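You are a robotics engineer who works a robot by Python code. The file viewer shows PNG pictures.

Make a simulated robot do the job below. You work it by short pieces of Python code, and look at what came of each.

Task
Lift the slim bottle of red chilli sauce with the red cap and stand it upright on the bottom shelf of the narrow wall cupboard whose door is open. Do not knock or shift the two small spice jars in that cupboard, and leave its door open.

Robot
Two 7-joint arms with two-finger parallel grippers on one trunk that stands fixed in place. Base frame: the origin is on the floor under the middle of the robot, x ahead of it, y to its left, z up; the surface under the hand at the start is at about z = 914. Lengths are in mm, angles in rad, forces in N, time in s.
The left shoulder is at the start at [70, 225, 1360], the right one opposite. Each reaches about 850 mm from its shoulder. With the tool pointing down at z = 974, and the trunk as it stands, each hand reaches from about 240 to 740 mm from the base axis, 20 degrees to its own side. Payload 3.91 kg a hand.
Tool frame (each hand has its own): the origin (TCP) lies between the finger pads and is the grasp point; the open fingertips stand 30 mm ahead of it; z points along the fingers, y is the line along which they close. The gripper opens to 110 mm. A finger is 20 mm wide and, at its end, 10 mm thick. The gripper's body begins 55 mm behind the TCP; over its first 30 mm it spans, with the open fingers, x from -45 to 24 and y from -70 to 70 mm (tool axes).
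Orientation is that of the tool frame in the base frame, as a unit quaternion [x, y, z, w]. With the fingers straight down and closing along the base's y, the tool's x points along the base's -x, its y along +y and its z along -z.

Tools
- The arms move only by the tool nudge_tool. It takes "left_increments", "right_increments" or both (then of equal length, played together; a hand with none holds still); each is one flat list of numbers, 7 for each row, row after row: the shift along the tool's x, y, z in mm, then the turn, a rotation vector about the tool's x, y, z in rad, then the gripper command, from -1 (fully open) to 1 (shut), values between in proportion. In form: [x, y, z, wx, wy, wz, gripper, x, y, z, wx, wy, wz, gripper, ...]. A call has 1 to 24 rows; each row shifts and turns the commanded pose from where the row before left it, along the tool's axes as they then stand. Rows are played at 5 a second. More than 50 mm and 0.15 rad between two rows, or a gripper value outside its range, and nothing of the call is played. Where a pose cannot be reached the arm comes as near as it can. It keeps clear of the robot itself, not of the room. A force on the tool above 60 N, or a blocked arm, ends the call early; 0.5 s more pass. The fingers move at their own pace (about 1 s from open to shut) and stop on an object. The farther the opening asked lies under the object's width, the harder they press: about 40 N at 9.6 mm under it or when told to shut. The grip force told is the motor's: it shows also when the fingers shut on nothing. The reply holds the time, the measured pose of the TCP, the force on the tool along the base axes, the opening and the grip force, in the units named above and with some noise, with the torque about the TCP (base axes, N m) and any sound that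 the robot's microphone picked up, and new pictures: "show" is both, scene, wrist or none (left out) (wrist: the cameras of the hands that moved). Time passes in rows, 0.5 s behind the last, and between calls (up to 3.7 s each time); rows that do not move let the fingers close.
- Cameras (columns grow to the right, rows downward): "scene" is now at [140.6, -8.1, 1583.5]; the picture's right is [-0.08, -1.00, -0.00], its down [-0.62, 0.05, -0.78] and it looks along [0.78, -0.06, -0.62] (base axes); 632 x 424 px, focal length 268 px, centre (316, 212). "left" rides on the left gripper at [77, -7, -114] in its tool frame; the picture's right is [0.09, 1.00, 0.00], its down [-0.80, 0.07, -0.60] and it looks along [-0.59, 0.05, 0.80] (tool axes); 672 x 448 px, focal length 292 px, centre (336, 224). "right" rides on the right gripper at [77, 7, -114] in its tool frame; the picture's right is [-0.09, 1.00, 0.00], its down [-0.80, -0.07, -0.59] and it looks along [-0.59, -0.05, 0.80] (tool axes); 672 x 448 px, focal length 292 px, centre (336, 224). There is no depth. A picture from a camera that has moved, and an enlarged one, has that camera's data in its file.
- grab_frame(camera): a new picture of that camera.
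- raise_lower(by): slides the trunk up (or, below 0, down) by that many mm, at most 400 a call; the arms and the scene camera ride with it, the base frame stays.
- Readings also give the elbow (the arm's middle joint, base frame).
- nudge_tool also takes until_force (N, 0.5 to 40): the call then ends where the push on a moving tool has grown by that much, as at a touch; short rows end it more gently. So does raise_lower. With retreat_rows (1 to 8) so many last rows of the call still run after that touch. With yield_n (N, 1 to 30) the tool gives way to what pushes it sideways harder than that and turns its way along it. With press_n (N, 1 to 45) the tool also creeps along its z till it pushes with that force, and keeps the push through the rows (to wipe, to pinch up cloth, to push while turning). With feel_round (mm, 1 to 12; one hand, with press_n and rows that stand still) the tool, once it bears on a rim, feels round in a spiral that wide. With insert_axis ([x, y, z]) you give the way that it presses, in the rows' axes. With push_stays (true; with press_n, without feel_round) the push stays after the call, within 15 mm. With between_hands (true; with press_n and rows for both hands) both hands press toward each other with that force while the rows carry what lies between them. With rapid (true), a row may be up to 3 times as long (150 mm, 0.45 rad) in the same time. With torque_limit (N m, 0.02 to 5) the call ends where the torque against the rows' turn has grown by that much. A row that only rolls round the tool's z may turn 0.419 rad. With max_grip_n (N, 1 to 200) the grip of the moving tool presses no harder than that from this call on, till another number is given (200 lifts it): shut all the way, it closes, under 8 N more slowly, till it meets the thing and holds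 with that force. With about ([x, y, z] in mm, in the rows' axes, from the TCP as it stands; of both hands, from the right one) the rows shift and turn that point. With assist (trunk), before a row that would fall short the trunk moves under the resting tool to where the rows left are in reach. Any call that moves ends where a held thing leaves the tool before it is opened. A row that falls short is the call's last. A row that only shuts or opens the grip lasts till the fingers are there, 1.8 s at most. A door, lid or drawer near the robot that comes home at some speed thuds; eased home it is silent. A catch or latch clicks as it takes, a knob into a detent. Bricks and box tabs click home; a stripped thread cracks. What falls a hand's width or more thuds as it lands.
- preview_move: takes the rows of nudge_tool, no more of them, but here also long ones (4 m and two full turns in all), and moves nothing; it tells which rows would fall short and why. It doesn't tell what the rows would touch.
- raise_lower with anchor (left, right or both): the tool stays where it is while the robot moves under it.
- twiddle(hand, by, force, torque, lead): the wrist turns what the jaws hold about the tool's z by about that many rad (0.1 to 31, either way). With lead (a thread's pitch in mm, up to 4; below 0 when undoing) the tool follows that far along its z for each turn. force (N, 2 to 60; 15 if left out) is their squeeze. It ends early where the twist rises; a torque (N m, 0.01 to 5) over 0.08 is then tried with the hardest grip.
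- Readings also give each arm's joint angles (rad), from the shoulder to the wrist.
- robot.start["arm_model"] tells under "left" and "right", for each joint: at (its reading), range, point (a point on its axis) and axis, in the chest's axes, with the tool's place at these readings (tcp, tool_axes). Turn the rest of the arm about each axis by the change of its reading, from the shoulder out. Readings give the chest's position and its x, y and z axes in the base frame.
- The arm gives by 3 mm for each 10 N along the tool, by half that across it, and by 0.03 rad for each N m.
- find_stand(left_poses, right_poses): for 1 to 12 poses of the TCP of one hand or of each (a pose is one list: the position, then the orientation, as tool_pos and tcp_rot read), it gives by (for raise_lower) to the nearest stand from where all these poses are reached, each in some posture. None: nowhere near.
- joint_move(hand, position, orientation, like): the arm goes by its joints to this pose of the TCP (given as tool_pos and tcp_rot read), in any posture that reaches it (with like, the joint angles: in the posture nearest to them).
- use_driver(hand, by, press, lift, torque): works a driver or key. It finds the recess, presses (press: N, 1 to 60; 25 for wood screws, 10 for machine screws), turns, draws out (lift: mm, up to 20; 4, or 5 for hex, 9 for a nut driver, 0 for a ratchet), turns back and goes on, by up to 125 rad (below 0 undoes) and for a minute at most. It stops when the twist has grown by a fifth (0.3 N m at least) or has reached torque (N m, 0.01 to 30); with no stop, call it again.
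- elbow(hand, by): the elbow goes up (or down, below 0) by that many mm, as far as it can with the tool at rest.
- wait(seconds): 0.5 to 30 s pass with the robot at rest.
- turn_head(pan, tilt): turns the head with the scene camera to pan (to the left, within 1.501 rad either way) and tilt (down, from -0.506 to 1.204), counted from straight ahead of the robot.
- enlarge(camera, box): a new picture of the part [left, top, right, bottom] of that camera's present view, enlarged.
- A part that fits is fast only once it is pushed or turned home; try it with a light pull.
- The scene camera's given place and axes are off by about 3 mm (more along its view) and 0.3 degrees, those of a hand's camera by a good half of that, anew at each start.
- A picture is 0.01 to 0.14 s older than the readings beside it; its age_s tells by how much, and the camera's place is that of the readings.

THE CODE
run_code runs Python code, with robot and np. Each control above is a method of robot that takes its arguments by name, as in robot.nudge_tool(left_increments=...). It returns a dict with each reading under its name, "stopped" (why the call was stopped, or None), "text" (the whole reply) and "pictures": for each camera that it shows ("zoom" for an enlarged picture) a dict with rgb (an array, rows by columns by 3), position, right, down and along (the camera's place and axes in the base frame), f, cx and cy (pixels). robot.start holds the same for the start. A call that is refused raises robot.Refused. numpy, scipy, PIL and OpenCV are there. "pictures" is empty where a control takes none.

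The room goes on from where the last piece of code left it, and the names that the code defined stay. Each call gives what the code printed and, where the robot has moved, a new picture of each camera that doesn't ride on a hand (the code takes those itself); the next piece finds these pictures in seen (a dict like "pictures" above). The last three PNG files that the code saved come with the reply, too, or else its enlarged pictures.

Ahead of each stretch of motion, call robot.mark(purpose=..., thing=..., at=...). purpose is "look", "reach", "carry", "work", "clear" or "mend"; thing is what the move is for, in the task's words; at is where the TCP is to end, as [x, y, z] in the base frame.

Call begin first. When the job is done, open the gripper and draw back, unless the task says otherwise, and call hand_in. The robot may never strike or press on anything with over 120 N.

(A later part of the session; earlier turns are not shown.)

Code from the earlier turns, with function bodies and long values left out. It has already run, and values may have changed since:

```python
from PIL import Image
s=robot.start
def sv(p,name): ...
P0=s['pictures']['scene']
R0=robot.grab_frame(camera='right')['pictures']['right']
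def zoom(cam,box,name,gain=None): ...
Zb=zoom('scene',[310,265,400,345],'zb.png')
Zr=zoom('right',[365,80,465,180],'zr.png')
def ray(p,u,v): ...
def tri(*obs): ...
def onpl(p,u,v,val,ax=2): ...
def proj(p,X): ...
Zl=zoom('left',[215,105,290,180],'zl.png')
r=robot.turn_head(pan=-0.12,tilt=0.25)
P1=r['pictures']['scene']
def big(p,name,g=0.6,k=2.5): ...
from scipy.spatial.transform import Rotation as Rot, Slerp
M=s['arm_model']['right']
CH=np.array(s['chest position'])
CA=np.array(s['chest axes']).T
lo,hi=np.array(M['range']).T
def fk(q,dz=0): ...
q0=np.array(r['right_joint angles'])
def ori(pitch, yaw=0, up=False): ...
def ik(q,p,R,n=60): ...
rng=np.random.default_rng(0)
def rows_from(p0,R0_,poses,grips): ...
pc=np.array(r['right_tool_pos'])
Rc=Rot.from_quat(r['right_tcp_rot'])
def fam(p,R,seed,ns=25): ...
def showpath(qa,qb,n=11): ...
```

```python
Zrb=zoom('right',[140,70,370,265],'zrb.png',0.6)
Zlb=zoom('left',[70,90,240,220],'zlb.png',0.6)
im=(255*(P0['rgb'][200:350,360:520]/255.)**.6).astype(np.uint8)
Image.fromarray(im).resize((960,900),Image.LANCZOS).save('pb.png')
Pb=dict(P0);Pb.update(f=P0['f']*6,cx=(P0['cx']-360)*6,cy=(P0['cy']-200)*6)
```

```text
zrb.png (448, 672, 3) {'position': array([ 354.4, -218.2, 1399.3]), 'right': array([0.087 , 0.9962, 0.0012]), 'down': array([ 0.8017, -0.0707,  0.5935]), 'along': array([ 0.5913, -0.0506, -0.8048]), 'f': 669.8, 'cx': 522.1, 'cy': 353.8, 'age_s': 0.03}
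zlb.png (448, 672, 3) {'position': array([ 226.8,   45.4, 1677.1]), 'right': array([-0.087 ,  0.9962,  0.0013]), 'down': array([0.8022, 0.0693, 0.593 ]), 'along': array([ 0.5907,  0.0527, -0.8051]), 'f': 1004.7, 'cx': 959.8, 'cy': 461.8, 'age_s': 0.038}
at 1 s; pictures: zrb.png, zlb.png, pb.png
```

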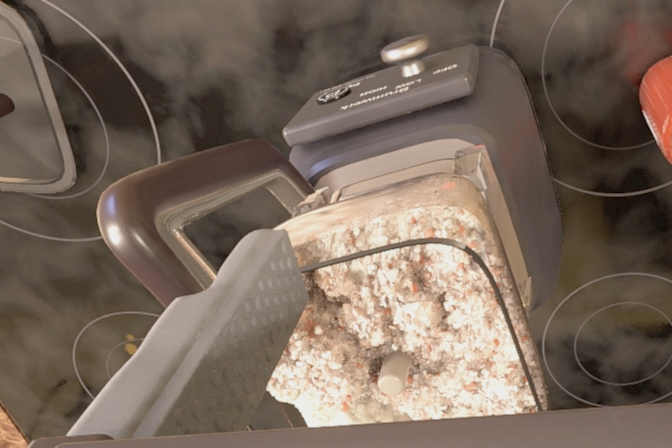

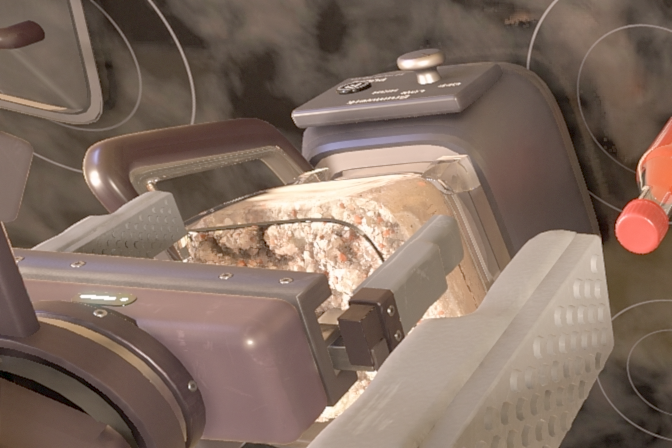

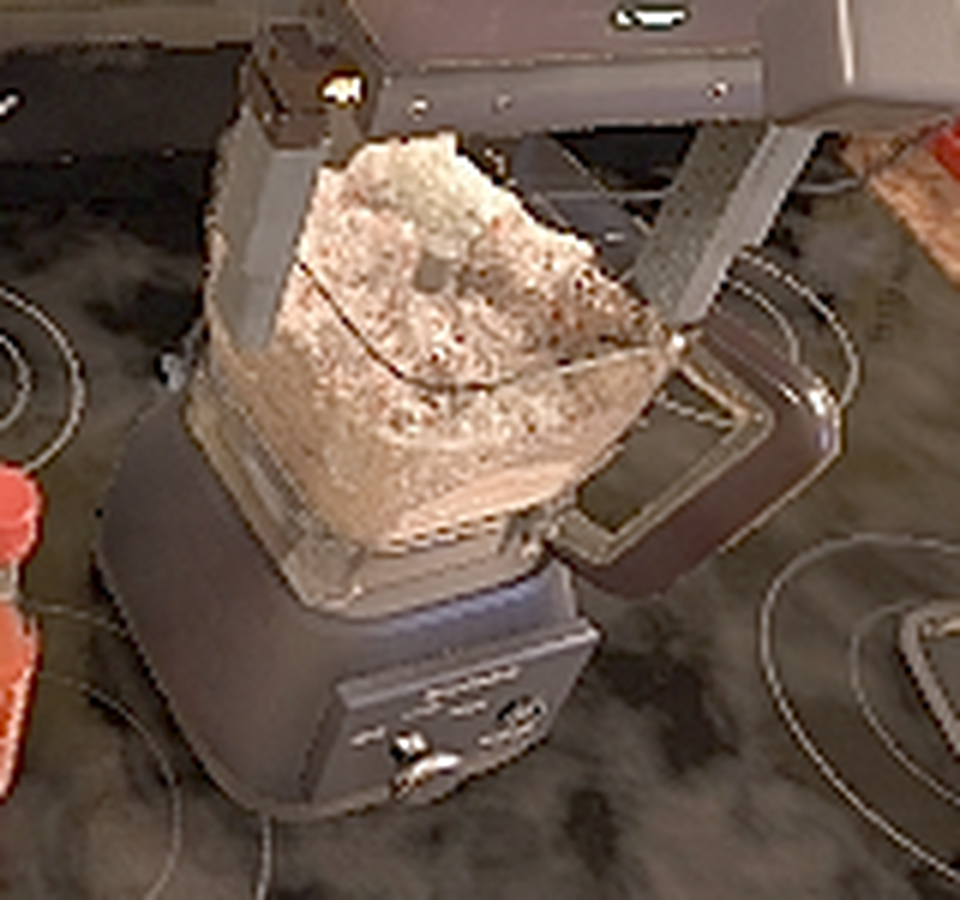

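```python
print(tri((Pb,428,387),(Zrb,460,244),(Zlb,350,224)))
print([onpl(Zrb,u,v,1192) for u,v in [(460,244),(540,408),(305,268)]],onpl(Pb,672,340,1192),tri((Pb,822,415),(Zrb,110,215),(Zlb,95,160)))
def handpts(w=110):
    pts=[]
    for sy in(-1,1):
        for x in(-10,10):
            pts+=[[x,sy*(w/2+10),30],[x,sy*w/2,30],[x,sy*(w/2+15),-10],[x,sy*(w/2+20),-60]]
        for x in(-28,28):
            for z in(-55,-90,-120): pts+=[[x,sy*63,z],[x,sy*20,z]]
        for x in (55,100):
            for z in (-95,-140): pts.append([x,7+sy*25,z])
    for a in np.linspace(0,2*np.pi,8,endpoint=False):
        for z in(-150,-190,-225):pts.append([45*np.cos(a),45*np.sin(a),z])
    return np.array(pts,float)
HP=handpts()
def dcyl(X,c,rad,top):
    a=np.linalg.norm(X[:,:2]-c,axis=1)-rad;b=X[:,2]-top
    return np.where((a<0)&(b<0),np.maximum(a,b),np.hypot(np.maximum(a,0),np.maximum(b,0))).min()
def dbox(X,l,h):
    d=np.maximum(np.array(l)-X,X-np.array(h));return np.where((d<0).all(1),d.max(1),np.linalg.norm(np.maximum(d,0),axis=1)).min()
def clear(X):
    return dict(blender=min(dcyl(X,[527,-288],88,1197),dcyl(X,[470,-390],45,1180)),bottle=dcyl(X,[488,-128],24,1110),
      cupR=dbox(X,[628,-136,1324],[900,-116,2200]),cupB=dbox(X,[628,-136,1324],[900,70,1360]),door=dbox(X,[414,55,1322],[900,115,2200]),
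      hood=dbox(X,[588,-900,1625],[900,-136,2200]),left=dbox(X,[200,-25,1530],[350,130,1800]),stove=dbox(X,[270,-900,0],[900,900,922]),fryer=dbox(X,[400,55,900],[760,320,1085]))
def sweep(qa,qb):
    X=[];T=[]
    for t in np.linspace(0,1,21):
        tc,Rt,pts,_=fk(qa+(qb-qa)*t);X.append(HP@Rt.T+tc);T.append(tc)
    return clear(np.vstack(X)),np.array(T)
res=[]
for x in (380,410,440,480):
  for y in (-160,-128,-100):
    for z in (1170,1210,1250,1290):
      for pit in (10,22):
        q,e=ik(np.array([-.3,.2,-.4,2.3,.4,-.6,0]),np.array([x,y,z],float),ori(pit),120)
        if e>1e-3:continue
        c,T=sweep(q0,q)
        res.append((round(min(c.values())),x,y,z,pit,min(c,key=c.get),round(T[:,2].min()),round(np.linalg.norm(np.diff(T,axis=0),axis=1).sum()),q.round(2)))
res.sort(key=lambda a:-a[0])
for a in res[:30]:print(a)
```

```text
(array([ 459.4, -250.1, 1189. ]), [np.float64(3.9), np.float64(1.3), np.float64(2.7)])
[array([ 458.2, -248.4, 1192. ]), array([ 534.8, -226.3, 1192. ]), array([ 462.7, -303.9, 1192. ])] [ 467.8 -338.6 1192. ] (array([ 438.9, -369. , 1186.1]), [np.float64(3.7), np.float64(1.9), np.float64(2.0)])
(57, 480, -128, 1290, 22, 'blender', 1287, 444, array([ 1.29,  0.85, -1.59,  2.45,  1.25, -1.66,  0.34]))
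(55, 480, -160, 1290, 22, 'blender', 1286, 422, array([ 1.02,  0.9 , -1.33,  2.49,  1.34, -1.59,  0.08]))
(39, 480, -100, 1290, 22, 'cupR', 1287, 478, array([ 1.39,  0.77, -1.68,  2.42,  1.15, -1.71,  0.5 ]))
(28, 480, -160, 1250, 22, 'blender', 1250, 379, array([ 0.87,  0.9 , -1.35,  2.47,  1.35, -1.43,  0.09]))
(28, 480, -100, 1250, 22, 'blender', 1250, 480, array([ 1.52,  0.75, -1.96,  2.4 ,  1.24, -1.63,  0.61]))
(24, 480, -160, 1290, 10, 'blender', 1265, 355, array([ 0.28,  0.37, -0.77,  2.51,  1.36, -1.02, -0.65]))
(23, 480, -128, 1250, 22, 'blender', 1250, 417, array([ 1.27,  0.89, -1.73,  2.45,  1.19, -1.53,  0.48]))
(-9, 480, -128, 1290, 10, 'blender', 1252, 321, array([ 0.12, -0.04, -0.72,  2.48,  1.26, -0.84, -0.95]))
(-19, 480, -160, 1250, 10, 'blender', 1219, 236, array([-0.12,  0.15, -0.53,  2.51,  0.82, -0.82, -0.48]))
(-22, 480, -100, 1290, 10, 'blender', 1244, 312, array([ 0.09, -0.17, -0.77,  2.43,  1.25, -0.74, -1.02]))
(-26, 440, -100, 1250, 10, 'blender', 1220, 311, array([ 0.06,  0.14, -0.99,  2.51,  1.39, -0.63, -0.81]))
(-27, 440, -100, 1210, 22, 'blender', 1205, 304, array([-0.18, -0.2 , -0.82,  2.49,  1.27, -0.68, -1.09]))
(-27, 480, -160, 1210, 22, 'blender', 1210, 320, array([ 0.01,  0.18, -0.6 ,  2.45,  1.13, -1.03, -0.66]))
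(-28, 480, -128, 1250, 10, 'blender', 1220, 258, array([-0.07,  0.05, -0.67,  2.46,  0.98, -0.75, -0.66]))
(-29, 440, -100, 1250, 22, 'blender', 1230, 362, array([-0.06, -0.4 , -0.83,  2.51,  1.47, -0.66, -1.42]))
(-29, 480, -128, 1170, 22, 'blender', 1170, 280, array([-0.14,  0.08, -0.63,  2.37,  0.97, -0.84, -0.58]))
(-32, 480, -100, 1170, 22, 'blender', 1169, 307, array([-0.11, -0.01, -0.71,  2.33,  1.07, -0.77, -0.68]))
(-32, 480, -100, 1250, 10, 'blender', 1216, 279, array([-0.05, -0.05, -0.75,  2.42,  1.05, -0.67, -0.76]))
(-33, 440, -128, 1210, 10, 'blender', 1199, 272, array([-0.08,  0.39, -0.9 ,  2.51,  1.18, -0.62, -0.46]))
(-34, 480, -128, 1210, 22, 'blender', 1210, 353, array([ 0.05,  0.04, -0.71,  2.4 ,  1.3 , -0.93, -0.86]))
(-36, 480, -160, 1210, 10, 'blender', 1192, 218, array([-0.26,  0.18, -0.47,  2.46,  0.65, -0.69, -0.3 ]))
(-37, 480, -128, 1210, 10, 'blender', 1190, 246, array([-0.21,  0.09, -0.6 ,  2.42,  0.79, -0.64, -0.47]))
(-38, 480, -160, 1170, 22, 'blender', 1170, 245, array([-0.2 ,  0.16, -0.49,  2.42,  0.77, -0.89, -0.4 ]))
(-39, 480, -100, 1210, 10, 'blender', 1186, 276, array([-0.18,  0.02, -0.7 ,  2.38,  0.87, -0.58, -0.57]))
(-40, 480, -100, 1210, 22, 'blender', 1208, 347, array([ 0.03, -0.1 , -0.75,  2.36,  1.31, -0.83, -0.95]))
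(-44, 410, -100, 1170, 10, 'blender', 1115, 321, array([-0.56,  0.07, -0.75,  2.48,  0.75, -0.3 , -0.54]))
(-45, 440, -128, 1170, 22, 'blender', 1170, 265, array([-0.3 ,  0.03, -0.68,  2.49,  0.99, -0.73, -0.7 ]))
(-48, 380, -100, 1170, 10, 'blender', 1156, 318, array([-0.18,  0.44, -1.17,  2.51,  1.33, -0.31, -0.46]))
(-50, 440, -100, 1170, 22, 'blender', 1168, 285, array([-0.29, -0.06, -0.77,  2.44,  1.06, -0.65, -0.8 ]))
(-52, 410, -128, 1170, 10, 'blender', 1154, 279, array([-0.32,  0.43, -0.87,  2.51,  1.05, -0.41, -0.35]))
at 1 s; pictures: none, as the robot has not moved
```

```python
for p,pit in (([500,-140,1290],22),([520,-150,1300],22),([500,-150,1310],22),([500,-150,1290],30)):
    F=fam(p,ori(pit),np.array([.6,.5,-1,2.3,1.0,-1.3,0]),40)
    print(p,pit)
    for q in F[::max(1,len(F)//8)]:
        c,T=sweep(q0,q)
        print('  ',q.round(2),'elb',fk(q)[2][3].round(),{k:round(v) for k,v in c.items() if v<120},'len',round(np.linalg.norm(np.diff(T,axis=0),axis=1).sum()),T.max(0).round(),T.min(0).round())
```

```text
[500, -140, 1290] 22
   [ 0.43  0.62 -0.57  2.45  0.18 -1.51  0.63] elb [ 190. -390. 1140.] {'blender': 4, 'bottle': 114, 'cupR': 65, 'cupB': 65} len 331 [ 561. -140. 1290.] [ 426. -300. 1268.]
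   [ 0.53  0.7  -0.73  2.44  0.48 -1.52  0.47] elb [ 204. -407. 1163.] {'blender': 18, 'cupR': 55, 'cupB': 55} len 340 [ 568. -140. 1311.] [ 426. -294. 1276.]
   [ 0.6   0.73 -0.82  2.44  0.65 -1.53  0.39] elb [ 213. -414. 1176.] {'blender': 27, 'cupR': 52, 'cupB': 52} len 351 [ 572. -140. 1326.] [ 426. -292. 1280.]
   [ 0.76  0.77 -1.01  2.42  0.93 -1.55  0.25] elb [ 233. -422. 1203.] {'blender': 42, 'cupR': 54, 'cupB': 54} len 382 [ 576. -140. 1353.] [ 426. -293. 1284.]
   [ 0.81  0.78 -1.08  2.42  1.02 -1.56  0.21] elb [ 240. -424. 1213.] {'blender': 45, 'cupR': 54, 'cupB': 54} len 395 [ 577. -140. 1363.] [ 426. -295. 1285.]
   [ 0.87  0.79 -1.14  2.41  1.09 -1.57  0.18] elb [ 246. -426. 1223.] {'blender': 48, 'cupR': 54, 'cupB': 54} len 408 [ 578. -140. 1371.] [ 426. -297. 1286.]
   [ 0.92  0.8  -1.2   2.41  1.17 -1.58  0.15] elb [ 252. -427. 1232.] {'blender': 50, 'cupR': 54, 'cupB': 54} len 420 [ 578. -140. 1378.] [ 426. -300. 1286.]
   [ 1.19  0.81 -1.48  2.38  1.47 -1.64  0.04] elb [ 276. -428. 1279.] {'blender': 57, 'cupR': 54, 'cupB': 54, 'door': 120} len 474 [ 580. -140. 1409.] [ 426. -316. 1287.]
   [ 1.17  0.81 -1.47  2.38  1.45 -1.63  0.05] elb [ 275. -428. 1277.] {'blender': 57, 'cupR': 54, 'cupB': 54} len 471 [ 580. -140. 1408.] [ 426. -316. 1287.]
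   [ 1.13  0.81 -1.42  2.39  1.41 -1.62  0.06] elb [ 272. -428. 1269.] {'blender': 57, 'cupR': 54, 'cupB': 54} len 464 [ 580. -140. 1404.] [ 426. -313. 1287.]
[520, -150, 1300] 22
   [ 0.37  0.41 -0.34  2.39 -0.14 -1.49  0.67] elb [ 187. -339. 1109.] {'blender': 0, 'bottle': 115, 'cupR': 62, 'cupB': 62} len 338 [ 563. -150. 1300.] [ 426. -315. 1266.]
   [ 0.57  0.61 -0.73  2.37  0.78 -1.52  0.14] elb [ 219. -386. 1156.] {'blender': 40, 'cupR': 45, 'cupB': 45} len 372 [ 583. -150. 1351.] [ 426. -298. 1284.]
   [ 0.62  0.63 -0.8   2.36  0.9  -1.53  0.07] elb [ 227. -390. 1166.] {'blender': 46, 'cupR': 46, 'cupB': 46} len 391 [ 584. -150. 1365.] [ 426. -302. 1285.]
   [ 0.65  0.64 -0.83  2.36  0.97 -1.53  0.03] elb [ 232. -393. 1171.] {'blender': 48, 'cupR': 47, 'cupB': 47} len 402 [ 585. -150. 1372.] [ 426. -304. 1286.]
   [ 0.7   0.66 -0.89  2.35  1.06 -1.54 -0.02] elb [ 239. -395. 1180.] {'blender': 51, 'cupR': 49, 'cupB': 49} len 420 [ 585. -150. 1381.] [ 426. -308. 1286.]
   [ 0.75  0.67 -0.94  2.35  1.15 -1.55 -0.06] elb [ 245. -398. 1189.] {'blender': 53, 'cupR': 51, 'cupB': 51} len 438 [ 586. -150. 1392.] [ 426. -313. 1287.]
   [ 0.85  0.69 -1.05  2.33  1.31 -1.58 -0.14] elb [ 258. -403. 1208.] {'blender': 56, 'cupR': 51, 'cupB': 51} len 475 [ 586. -150. 1410.] [ 426. -324. 1287.]
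   [ 0.88  0.7  -1.08  2.33  1.36 -1.59 -0.16] elb [ 261. -404. 1214.] {'blender': 56, 'cupR': 51, 'cupB': 51} len 485 [ 586. -150. 1415.] [ 426. -327. 1287.]
   [ 0.91  0.7  -1.12  2.32  1.4  -1.6  -0.17] elb [ 265. -405. 1220.] {'blender': 56, 'cupR': 50, 'cupB': 50} len 497 [ 586. -150. 1420.] [ 426. -330. 1287.]
   [ 0.96  0.71 -1.17  2.32  1.47 -1.61 -0.2 ] elb [ 270. -407. 1230.] {'blender': 57, 'cupR': 50, 'cupB': 50} len 511 [ 586. -150. 1427.] [ 426. -335. 1287.]
[500, -150, 1310] 22
   [ 0.39  0.48 -0.42  2.46  0.08 -1.55  0.54] elb [ 189. -355. 1118.] {'blender': 14, 'cupR': 61, 'cupB': 61} len 323 [ 560. -150. 1310.] [ 426. -300. 1273.]
   [ 0.57  0.66 -0.71  2.44  0.66 -1.57  0.27] elb [ 215. -398. 1163.] {'blender': 46, 'cupR': 58, 'cupB': 58} len 355 [ 573. -150. 1349.] [ 426. -288. 1283.]
   [ 0.74  0.74 -0.92  2.43  0.97 -1.6   0.14] elb [ 236. -414. 1197.] {'blender': 54, 'cupR': 59, 'cupB': 59} len 398 [ 577. -150. 1381.] [ 426. -295. 1286.]
   [ 0.87  0.77 -1.06  2.41  1.15 -1.63  0.06] elb [ 250. -422. 1222.] {'blender': 56, 'cupR': 60, 'cupB': 60} len 432 [ 578. -150. 1400.] [ 426. -304. 1287.]
   [ 0.9   0.78 -1.09  2.41  1.19 -1.63  0.05] elb [ 252. -423. 1227.] {'blender': 56, 'cupR': 60, 'cupB': 60} len 439 [ 578. -150. 1404.] [ 426. -306. 1287.]
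   [ 0.92  0.78 -1.12  2.41  1.22 -1.64  0.04] elb [ 255. -424. 1232.] {'blender': 56, 'cupR': 61, 'cupB': 61} len 445 [ 578. -150. 1407.] [ 426. -307. 1287.]
   [ 1.01  0.8  -1.21  2.4   1.32 -1.66  0.01] elb [ 262. -427. 1248.] {'blender': 57, 'cupR': 61, 'cupB': 61} len 465 [ 578. -150. 1418.] [ 426. -314. 1287.]
   [ 1.06  0.8  -1.26  2.4   1.37 -1.67 -0.01] elb [ 266. -428. 1257.] {'blender': 57, 'cupR': 62, 'cupB': 62} len 475 [ 578. -150. 1423.] [ 426. -317. 1287.]
   [ 1.12  0.81 -1.33  2.39  1.43 -1.68 -0.03] elb [ 271. -429. 1269.] {'blender': 58, 'cupR': 62, 'cupB': 62} len 488 [ 579. -150. 1430.] [ 426. -321. 1287.]
   [ 1.16  0.81 -1.37  2.39  1.47 -1.69 -0.04] elb [ 273. -429. 1276.] {'blender': 58, 'cupR': 62, 'cupB': 62} len 495 [ 579. -150. 1433.] [ 426. -324. 1287.]
[500, -150, 1290] 30
   [ 0.43  0.45 -0.5   2.41  0.36 -1.68  0.3 ] elb [ 201. -347. 1119.] {'blender': 23, 'cupR': 66, 'cupB': 66} len 356 [ 574. -150. 1314.] [ 426. -307. 1282.]
   [ 0.54  0.55 -0.64  2.4   0.64 -1.7   0.18] elb [ 217. -372. 1144.] {'blender': 38, 'cupR': 61, 'cupB': 61} len 385 [ 579. -150. 1343.] [ 426. -308. 1284.]
   [ 0.63  0.62 -0.76  2.39  0.83 -1.71  0.11] elb [ 230. -388. 1165.] {'blender': 48, 'cupR': 61, 'cupB': 61} len 415 [ 582. -150. 1364.] [ 426. -313. 1286.]
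   [ 0.67  0.64 -0.8   2.39  0.9  -1.72  0.08] elb [ 235. -393. 1174.] {'blender': 52, 'cupR': 61, 'cupB': 61} len 428 [ 583. -150. 1373.] [ 426. -316. 1286.]
   [ 0.81  0.71 -0.97  2.37  1.12 -1.76  0.  ] elb [ 251. -407. 1204.] {'blender': 56, 'cupR': 63, 'cupB': 63} len 473 [ 585. -150. 1397.] [ 426. -327. 1287.]
   [ 0.91  0.74 -1.08  2.36  1.25 -1.78 -0.04] elb [ 261. -414. 1226.] {'blender': 57, 'cupR': 64, 'cupB': 64} len 501 [ 585. -150. 1412.] [ 426. -336. 1287.]
   [ 1.07  0.77 -1.24  2.35  1.42 -1.82 -0.08] elb [ 273. -421. 1256.] {'blender': 59, 'cupR': 66, 'cupB': 66} len 538 [ 585. -150. 1429.] [ 426. -347. 1287.]
   [ 1.09  0.78 -1.26  2.35  1.44 -1.83 -0.09] elb [ 274. -421. 1260.] {'blender': 59, 'cupR': 66, 'cupB': 66} len 542 [ 585. -150. 1431.] [ 426. -348. 1287.]
   [ 1.12  0.78 -1.29  2.35  1.47 -1.83 -0.09] elb [ 276. -422. 1266.] {'blender': 59, 'cupR': 66, 'cupB': 66} len 548 [ 585. -150. 1434.] [ 426. -350. 1287.]
at 1 s; pictures: none, as the robot has not moved
```

```python
from scipy.optimize import least_squares
def ik5(p,R,q5,seed=np.array([.5,.6,-.7,2.3,.5,-1.3,0.2])):
    def f(q):
        t,Rt,_,_=fk(q)
        return np.r_[(np.array(p)-t)/300,(R*Rot.from_matrix(Rt).inv()).as_rotvec(),0.3*(q[4]-q5)]
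    o=least_squares(f,seed,bounds=(lo,hi),max_nfev=25);return o.x,np.linalg.norm(o.fun[:6])
res=[]
for p in ([470,-150,1310],[490,-150,1310],[470,-170,1320],[450,-140,1310]):
  for pit in (15,22):
    for yaw in (10,20,30):
      for q5 in (0.3,0.7):
        q,e=ik5(p,ori(pit,yaw),q5)
        if e>1e-3:continue
        c,T=sweep(q0,q)
        res.append((round(min(c.values())),p,pit,yaw,{k:round(v) for k,v in c.items() if v<110},round(np.linalg.norm(np.diff(T,axis=0),axis=1).sum()),q.round(2)))
res.sort(key=lambda a:-a[0])
for a in res[:25]:print(a)
```

```text
(56, [470, -170, 1320], 22, 30, {'blender': 56}, 597, array([ 0.36, -0.4 ,  0.02,  2.49,  0.7 , -1.88, -1.19]))
(35, [490, -150, 1310], 22, 10, {'blender': 35, 'cupR': 74, 'cupB': 74}, 345, array([ 0.29,  0.23, -0.42,  2.49,  0.7 , -1.51, -0.33]))
(29, [490, -150, 1310], 22, 20, {'blender': 29, 'cupR': 93, 'cupB': 93}, 426, array([ 0.24, -0.24, -0.21,  2.47,  0.7 , -1.59, -0.89]))
(8, [490, -150, 1310], 22, 10, {'blender': 8, 'cupR': 75, 'cupB': 75}, 300, array([ 0.2 ,  0.09, -0.28,  2.5 ,  0.3 , -1.49, -0.14]))
at 1 s; pictures: none, as the robot has not moved
```

```python
import cv2
def handpts(w=110):
    pts=[]
    for sy in(-1,1):
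        for x in(-10,10):
            pts+=[[x,sy*(w/2+10),30],[x,sy*w/2,30],[x,sy*(w/2+15),-10],[x,sy*(w/2+18),-60]]
        for x in(-45,26):
            for z in(-55,-85,-110): pts+=[[x,sy*63,z],[x,sy*20,z]]
        for x in (55,100):
            for z in (-95,-140): pts.append([x,7+sy*25,z])
    for a in np.linspace(0,2*np.pi,8,endpoint=False):
        for z in(-150,-190,-225):pts.append([45*np.cos(a),45*np.sin(a),z])
    return np.array(pts,float)
HP=handpts()
def over(p,X,k=2,g=0.7):
    im=cv2.resize((255*(p['rgb']/255.)**g).astype(np.uint8),None,fx=k,fy=k,interpolation=cv2.INTER_CUBIC)
    for u,v in proj(p,X)*k: cv2.circle(im,(int(u),int(v)),2 if k>1 else 1,(0,255,0),-1)
    return im
Image.fromarray(over(P0,Rc.apply(HP)+pc,3)[0:900,1100:]).save('o1.png')
def ring(c,z,rad,n=40):
    a=np.linspace(0,2*np.pi,n,endpoint=False);return np.c_[c[0]+rad*np.cos(a),c[1]+rad*np.sin(a),np.full(n,z)]
c=[489,-128];B=np.vstack([ring(c,924,23),ring(c,1030,23),ring(c,1106,14)])
Image.fromarray(np.hstack([over(p,B,1)[:424,150:520] for p in (Zb,Zr,Zl)])).resize((1665,636),Image.LANCZOS).save('o2.png')
qT,e=ik5([500,-150,1310],ori(22),0.75);c_,T=sweep(q0,qT);print(qT.round(2),{k:round(v) for k,v in c_.items()});showpath(q0,qT)
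```

```text
[ 0.62  0.68 -0.77  2.44  0.75 -1.58  0.23] {'blender': 51, 'bottle': 147, 'cupR': 58, 'cupB': 58, 'door': 132, 'hood': 163, 'left': 141, 'stove': 325, 'fryer': 242}
    0.0 tcp [ 426. -225. 1287.] z [ 0.  0. -1.] x [-1.  0. -0.] wrist [ 425. -225. 1477.] elb [ 181. -399. 1579.]
    0.1 tcp [ 470. -256. 1284.] z [ 0.26  0.11 -0.96] x [-0.94 -0.19 -0.28] wrist [ 420. -278. 1466.] elb [ 149. -442. 1554.]
    0.2 tcp [ 509. -274. 1288.] z [ 0.51  0.22 -0.83] x [-0.77 -0.31 -0.56] wrist [ 411. -316. 1445.] elb [ 121. -477. 1517.]
    0.3 tcp [ 540. -283. 1300.] z [ 0.73  0.28 -0.63] x [-0.53 -0.35 -0.77] wrist [ 402. -337. 1419.] elb [ 100. -503. 1472.]
    0.4 tcp [ 562. -287. 1319.] z [ 0.88  0.28 -0.38] x [-0.29 -0.33 -0.9 ] wrist [ 395. -341. 1392.] elb [  90. -519. 1420.]
    0.5 tcp [ 573. -289. 1340.] z [ 0.97  0.21 -0.15] x [-0.09 -0.3  -0.95] wrist [ 389. -328. 1369.] elb [  89. -525. 1365.]
    0.6 tcp [ 573. -288. 1355.] z [1.   0.08 0.  ] x [ 0.02 -0.25 -0.97] wrist [ 384. -302. 1354.] elb [ 100. -520. 1312.]
    0.7 tcp [ 566. -280. 1358.] z [ 1.   -0.07  0.05] x [ 0.03 -0.18 -0.98] wrist [ 377. -267. 1349.] elb [ 121. -505. 1263.]
    0.8 tcp [ 553. -257. 1348.] z [ 0.99 -0.16 -0.03] x [-0.04 -0.09 -0.99] wrist [ 366. -227. 1353.] elb [ 150. -479. 1222.]
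    0.9 tcp [ 533. -214. 1329.] z [ 0.97 -0.14 -0.19] x [-0.19 -0.01 -0.98] wrist [ 348. -187. 1365.] elb [ 184. -445. 1191.]
    1.0 tcp [ 500. -150. 1310.] z [ 0.93 -0.   -0.37] x [-0.37  0.   -0.93] wrist [ 324. -150. 1381.] elb [ 221. -404. 1172.]
at 1 s; pictures: o1.png, o2.png
```

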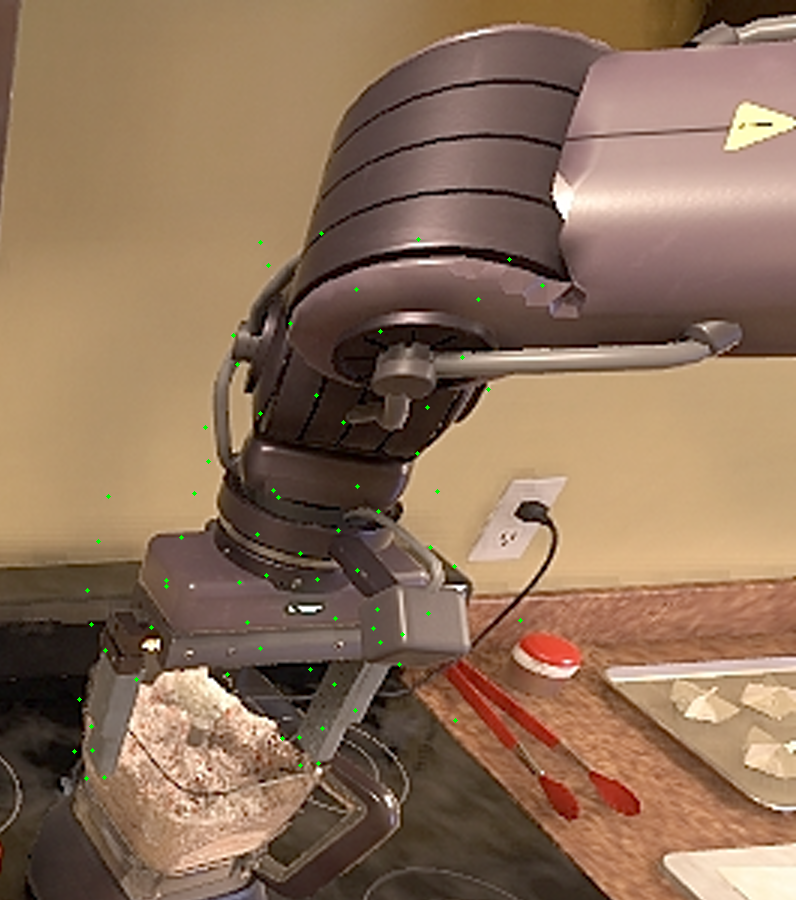

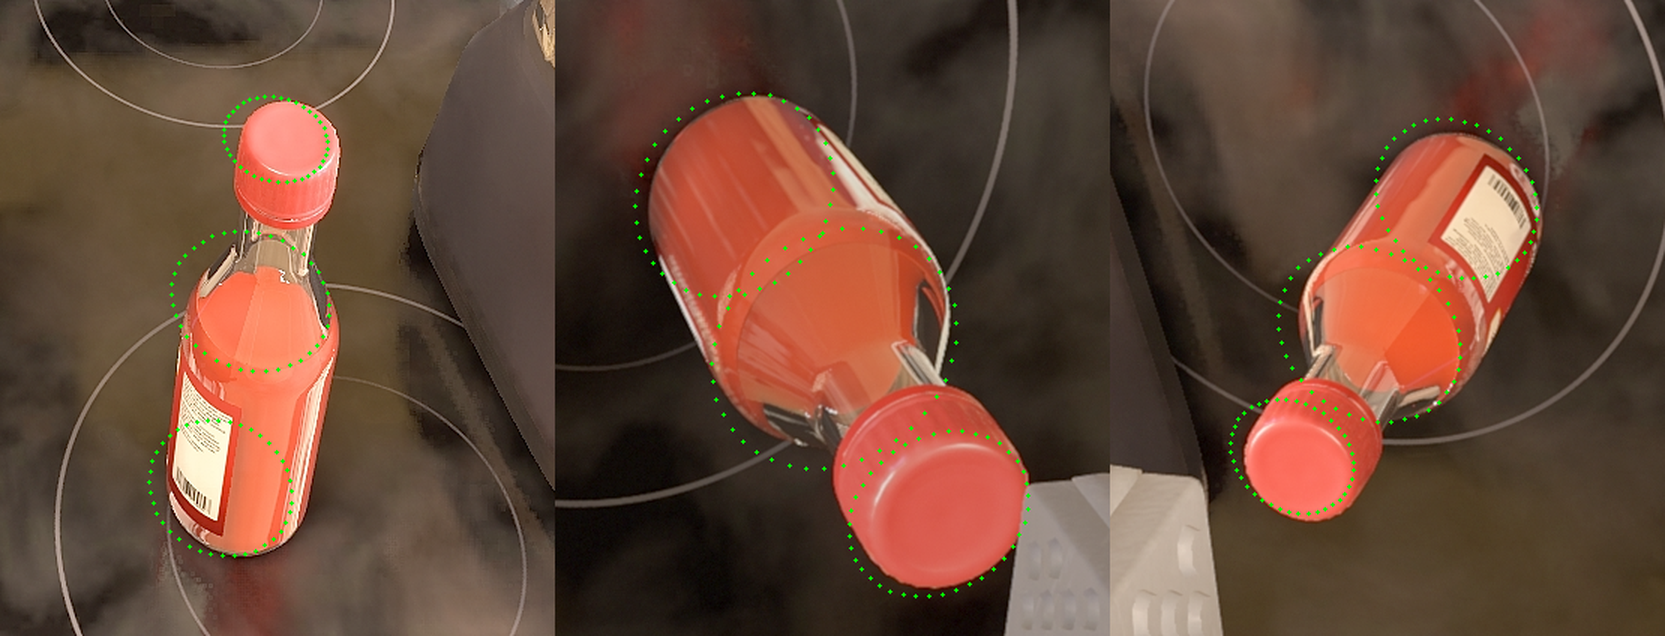

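```python
robot.mark(purpose='look',thing='bottle of red chilli sauce',at=r['right_tool_pos'])
r=robot.turn_head(pan=-0.15,tilt=0.56)
robot.mark(purpose='reach',thing='bottle of red chilli sauce',at=[489,-128,995])
r=robot.joint_move(hand='right',position=[500,-150,1310],orientation=[float(a) for a in ori(22).as_quat()],like=[float(a) for a in qT])
print(r['text'])
R1=robot.grab_frame(camera='right')['pictures']['right'];big(R1,'r1.png',0.7,1.5)
```

```text
clock: 10.0
left_tool_pos: [304.0, 52.3, 1560.3]
left_tcp_rot: [0.0, 1.0, 0.001, -0.001]
left_contact_force: [-0.4, 0.2, -0.7]
left_torque: [0.03, 0.01, 0.02]
left_grip_width: 109.9
left_finger_force: 0.0
left_joint angles: [2.955, 0.365, -2.206, 1.517, 1.018, 2.005, -1.234]
left_elbow: [136.5, 316.2, 1638.1]
right_tool_pos: [499.4, -150.4, 1310.7]
right_tcp_rot: [0.001, 0.829, -0.002, 0.559]
right_contact_force: [0.4, 0.0, 0.2]
right_torque: [0.0, -0.01, -0.01]
right_grip_width: 109.9
right_finger_force: 0.0
right_joint angles: [2.728, 0.538, -2.365, 2.436, -0.998, -0.607, -2.985]
right_elbow: [189.3, -367.6, 1597.7]
trunk travel left (down, up): [-855.0, 85.0]
chest position: [3.3, -0.7, 1359.6]
chest axes: [[1.0, 0.0, -0.0027], [0.0, 1.0, 0.0003], [0.0027, -0.0003, 1.0]]
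head pan, tilt: [-0.15, 0.559]
at 10 s; pictures: scene, r1.png
```

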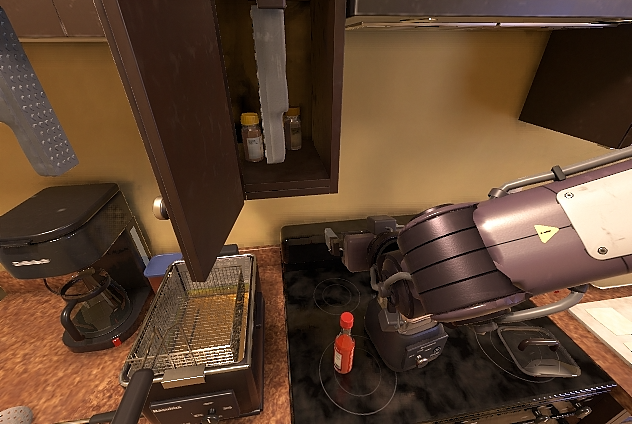

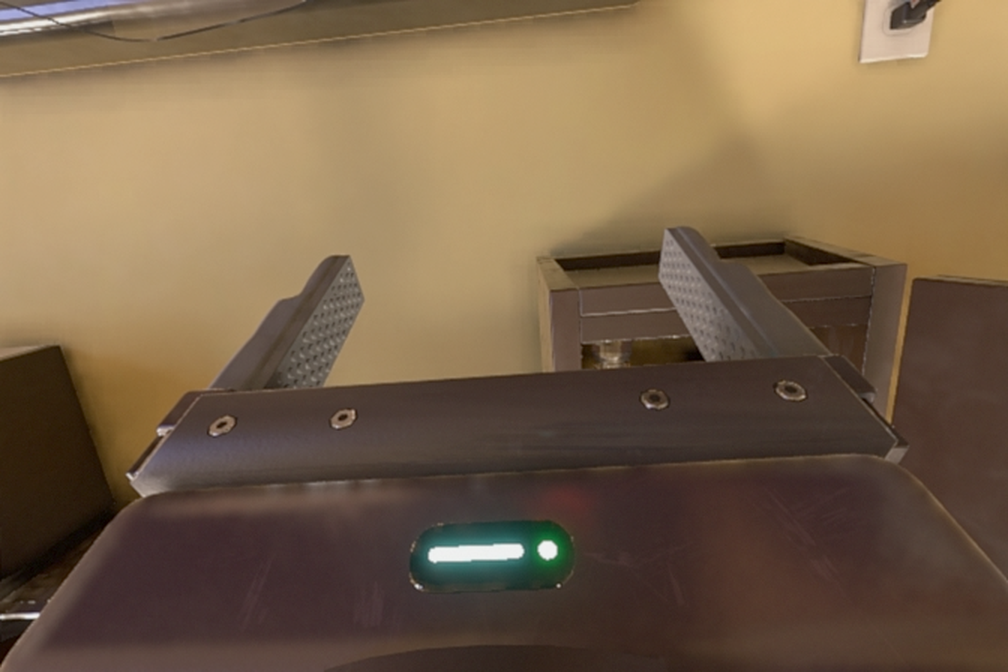

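```python
Zr1=zoom('right',[345,140,625,260],'zr1.png',0.6)
Zc3=zoom('scene',[225,95,350,205],'zc3.png',0.55)
Zb3=zoom('scene',[300,303,390,383],'zb3.png')
P2=seen['scene']
pc=np.array(r['right_tool_pos']);Rc=Rot.from_quat(r['right_tcp_rot']);q1=np.array(r['right_joint angles'])
pitch=22
poses=[([480,-138,1220],ori(pitch)),([465,-128,1130],ori(pitch)),([465,-128,1045],ori(pitch)),([489,-128,995],ori(pitch)),([489,-128,1200],ori(pitch)),([540,-80,1455],ori(pitch)),([590,-30,1460],ori(pitch)),([690,-30,1440],ori(pitch))]
print(robot.preview_move(right_increments=rows_from(pc,Rc,poses,[-1]*len(poses)))['text'])
print(robot.preview_move(right_increments=rows_from(pc,Rc,poses[5:],[-1]*3))['text'])
q=q1.copy();pp=pc
for p,R in poses:
    for t in np.linspace(0,1,8): q,e=ik(q,pp+(np.array(p)-pp)*t,R)
    pp=np.array(p);print(p,q.round(2),round(e,4),fk(q)[2][3].round())
```

```text
zr1.png (448, 672, 3) {'position': array([ 366.5, -141.9, 1283.4]), 'right': array([0.0364, 0.9961, 0.0804]), 'down': array([-0.252 , -0.0687,  0.9653]), 'along': array([ 0.9671, -0.0554,  0.2485]), 'f': 699.7, 'cx': -21.6, 'cy': 281.6, 'age_s': 0.047}
zc3.png (424, 632, 3) {'position': array([ 142.9,  -13.9, 1593.2]), 'right': array([-1.496e-01, -9.888e-01,  2.000e-04]), 'down': array([-0.5266,  0.0795, -0.8464]), 'along': array([ 0.8369, -0.1267, -0.5325]), 'f': 1032.5, 'cx': 425.9, 'cy': 451.0, 'age_s': 0.034}
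zb3.png (424, 632, 3) {'position': array([ 142.9,  -13.9, 1593.2]), 'right': array([-1.496e-01, -9.888e-01,  2.000e-04]), 'down': array([-0.5266,  0.0795, -0.8464]), 'along': array([ 0.8369, -0.1267, -0.5325]), 'f': 1419.7, 'cx': 162.3, 'cy': -482.3, 'age_s': 0.034}
right hand would fall short: row 3, 4, 6, 7, 8 (row 3: joint 3, 5 at its end (1 is at the shoulder); short by 77.0 mm and 0.0 rad; another posture of the arm reaches the last pose; with assist the robot looks for a place from which the rows are in reach)
right hand would fall short: row 1, 2, 3 (row 1: joint 1, 7 at its end (1 is at the shoulder); short by 41.0 mm and 0.0 rad; another posture of the arm reaches the last pose; with assist the robot looks for a place from which the rows are in reach)
[480, -138, 1220] [ 2.32  0.4  -2.3   2.43 -1.26 -0.93 -2.68] 0.0 [ 285. -327. 1544.]
[465, -128, 1130] [ 2.11 -0.16 -2.55  2.3  -1.47 -1.01 -1.97] 0.0 [ 331. -167. 1498.]
[465, -128, 1045] [ 1.8  -0.28 -2.57  2.08 -1.47 -1.1  -1.79] 0.3259 [ 351. -132. 1410.]
[489, -128, 995] [ 1.66  0.12 -2.57  1.94 -0.98 -1.39 -2.72] 0.0364 [ 369. -251. 1371.]
[489, -128, 1200] [ 1.98  0.55 -2.06  2.35 -1.47 -1.09 -2.8 ] 0.0001 [ 317. -366. 1458.]
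[540, -80, 1455] [ 2.97  0.27 -2.34  2.06 -0.84 -0.1  -3.  ] 0.0724 [ 135. -290. 1647.]
[590, -30, 1460] [ 2.94  0.   -2.44  1.82 -0.69 -0.01 -2.98] 0.0 [ 145. -212. 1652.]
[690, -30, 1440] [ 2.7  -0.13 -2.57  1.49 -0.53  0.01 -3.  ] 0.1161 [ 212. -176. 1621.]
at 10 s; pictures: scene, zr1.png, zc3.png, zb3.png
```

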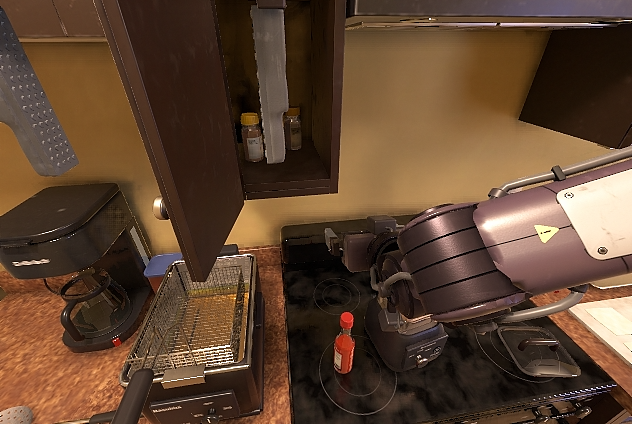

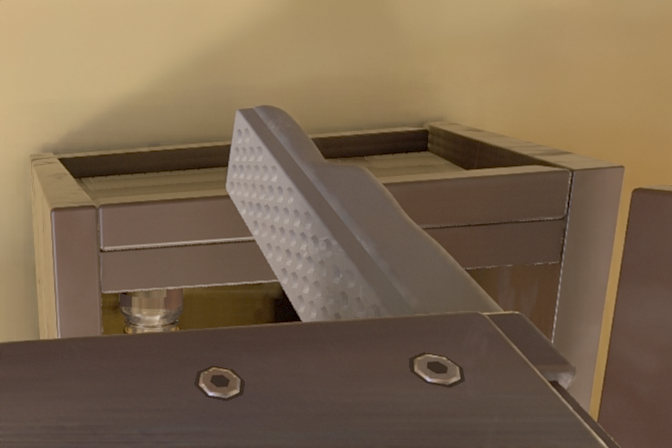

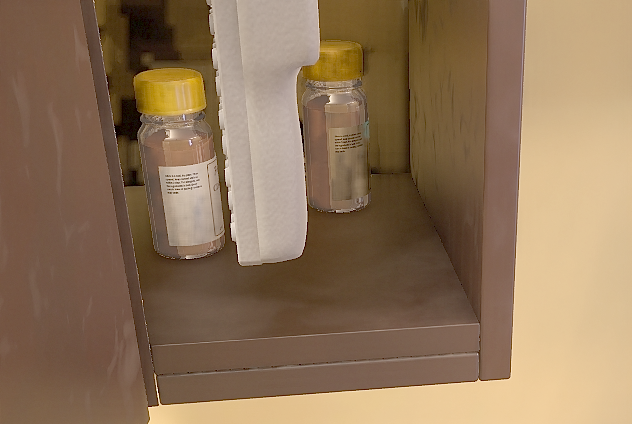

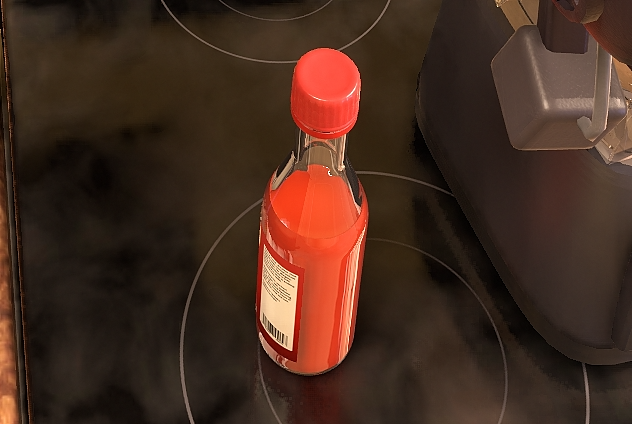

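```python
print('R out',tri((Zc3,510,378),(Zr1,53,209)))
print('R in',tri((Zc3,478,380),(Zr1,97,205)))
print('L in',tri((Zc3,160,405),(Zr1,571,169)))
print('shelf R',tri((Zc3,480,322),(Zr1,102,293)))
print('shelf L',tri((Zc3,151,345),(Zr1,560,261)))
print('door hinge',tri((Zc3,149,420),(Zr1,634,189)))
for pit in (10,15,22,30):
  for yaw in (-5,0,5,10,15):
    q=q1.copy()
    for t in np.linspace(0,1,10): q,e=ik(q,pc+(np.array([690,-29,1445-85])-pc)*t,ori(22+(pit-22)*t,yaw*t))
    poses=[([590,-45,1460-85],ori(pit,yaw)),([690,-29,1460-85],ori(pit,yaw)),([690,-29,1435-85],ori(pit,yaw))]
    print(pit,yaw,q.round(2),round(e,4),fk(q)[2][3].round(),robot.preview_move(right_increments=rows_from(pc,Rc,poses,[-1]*3))['text'][:150])
```

```text
R out (array([ 627.6, -130.2, 1326. ]), [np.float64(3.7), np.float64(3.7)])
R in (array([ 628.5, -113.2, 1325.7]), [np.float64(3.2), np.float64(3.2)])
L in (array([ 625.8,   54.9, 1325.1]), [np.float64(2.7), np.float64(2.7)])
shelf R (array([ 628.6, -112.9, 1360.1]), [np.float64(3.6), np.float64(3.6)])
shelf L (array([ 626.5,   55.3, 1359.2]), [np.float64(3.2), np.float64(3.2)])
door hinge (array([ 603. ,   58.1, 1329.6]), [np.float64(2.6), np.float64(2.6)])
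10 -5 [ 2.42 -0.07 -2.43  1.56 -0.85 -0.52 -3.  ] 0.0 [ 278. -190. 1575.] every row is in reach
10 0 [ 2.5  -0.09 -2.54  1.62 -0.67 -0.51 -3.  ] 0.0001 [ 262. -185. 1589.] every row is in reach
10 5 [ 2.54 -0.09 -2.57  1.67 -0.49 -0.51 -3.  ] 0.1278 [ 251. -187. 1598.] right hand would fall short: row 2, 3 (row 2: joint 3, 7 at its end (1 is at the shoulder); short by 33.0 mm and 0.0 rad; another posture of the arm r
10 10 [ 2.59 -0.08 -2.57  1.71 -0.31 -0.51 -3.  ] 0.3129 [ 241. -190. 1606.] right hand would fall short: row 2, 3 (row 2: joint 3, 7 at its end (1 is at the shoulder); short by 90.0 mm and 0.017 rad; another posture of the arm
10 15 [ 2.64 -0.08 -2.57  1.76 -0.12 -0.5  -3.  ] 0.5159 [ 228. -191. 1614.] right hand would fall short: row 1, 2, 3 (row 1: joint 3, 7 at its end (1 is at the shoulder); short by 86.0 mm and 0.209 rad; another posture of the 
15 -5 [ 2.47 -0.09 -2.46  1.54 -0.8  -0.38 -3.  ] 0.0001 [ 268. -184. 1583.] every row is in reach
15 0 [ 2.53 -0.11 -2.57  1.6  -0.62 -0.37 -3.  ] 0.0022 [ 253. -181. 1595.] every row is in reach
15 5 [ 2.57 -0.09 -2.57  1.65 -0.47 -0.38 -3.  ] 0.1475 [ 245. -187. 1602.] right hand would fall short: row 2, 3 (row 2: joint 3, 7 at its end (1 is at the shoulder); short by 43.0 mm and 0.0 rad; another posture of the arm r
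15 10 [ 2.61 -0.08 -2.57  1.69 -0.3  -0.38 -3.  ] 0.3133 [ 236. -191. 1610.] right hand would fall short: row 1, 2, 3 (row 1: joint 3, 7 at its end (1 is at the shoulder); short by 9.0 mm and 0.017 rad; another posture of the a
15 15 [ 2.65 -0.07 -2.57  1.73 -0.13 -0.37 -3.  ] 0.4926 [ 225. -195. 1617.] right hand would fall short: row 1, 2, 3 (row 1: joint 3, 7 at its end (1 is at the shoulder); short by 95.0 mm and 0.175 rad; another posture of the 
22 -5 [ 2.52 -0.13 -2.52  1.51 -0.73 -0.18 -3.  ] 0.0001 [ 256. -176. 1592.] every row is in reach
22 0 [ 2.57 -0.12 -2.57  1.57 -0.58 -0.19 -3.  ] 0.05 [ 245. -179. 1601.] right hand would fall short: row 2, 3 (row 2: joint 3, 7 at its end (1 is at the shoulder); short by 13.0 mm and 0.0 rad; another posture of the arm r
22 5 [ 2.6  -0.09 -2.57  1.61 -0.44 -0.2  -3.  ] 0.1756 [ 238. -186. 1607.] right hand would fall short: row 2, 3 (row 2: joint 3, 7 at its end (1 is at the shoulder); short by 57.0 mm and 0.0 rad; another posture of the arm r
22 10 [ 2.63 -0.07 -2.57  1.65 -0.29 -0.2  -3.  ] 0.3167 [ 231. -192. 1613.] right hand would fall short: row 1, 2, 3 (row 1: joint 3, 7 at its end (1 is at the shoulder); short by 48.0 mm and 0.07 rad; another posture of the a
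22 15 [ 2.66 -0.06 -2.57  1.68 -0.15 -0.18 -3.  ] 0.4667 [ 223. -197. 1618.] right hand would fall short: row 1, 2, 3 (row 1: joint 3, 7 at its end (1 is at the shoulder); short by 105.0 mm and 0.192 rad; another posture of the
30 -5 [ 2.55 -0.16 -2.57  1.45 -0.66  0.04 -3.  ] 0.0124 [ 247. -167. 1597.] every row is in reach
30 0 [ 2.58 -0.13 -2.57  1.5  -0.54  0.02 -3.  ] 0.103 [ 241. -176. 1603.] right hand would fall short: row 2, 3 (row 2: joint 3, 7 at its end (1 is at the shoulder); short by 36.0 mm and 0.0 rad; another posture of the arm r
30 5 [ 2.61 -0.1  -2.57  1.54 -0.41  0.02 -3.  ] 0.2089 [ 235. -183. 1609.] right hand would fall short: row 2, 3 (row 2: joint 3, 7 at its end (1 is at the shoulder); short by 85.0 mm and 0.0 rad; another posture of the arm r
30 10 [ 2.64 -0.08 -2.57  1.58 -0.29  0.02 -3.  ] 0.326 [ 229. -190. 1614.] right hand would fall short: row 1, 2, 3 (row 1: joint 1, 3, 7 at its end (1 is at the shoulder); short by 77.0 mm and 0.122 rad; another posture of t
30 15 [ 2.66 -0.06 -2.57  1.6  -0.16  0.03 -3.  ] 0.4494 [ 223. -196. 1618.] right hand would fall short: row 1, 2, 3 (row 1: joint 3, 7 at its end (1 is at the shoulder); short by 114.0 mm and 0.244 rad; another posture of the
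at 10 s; pictures: scene
```

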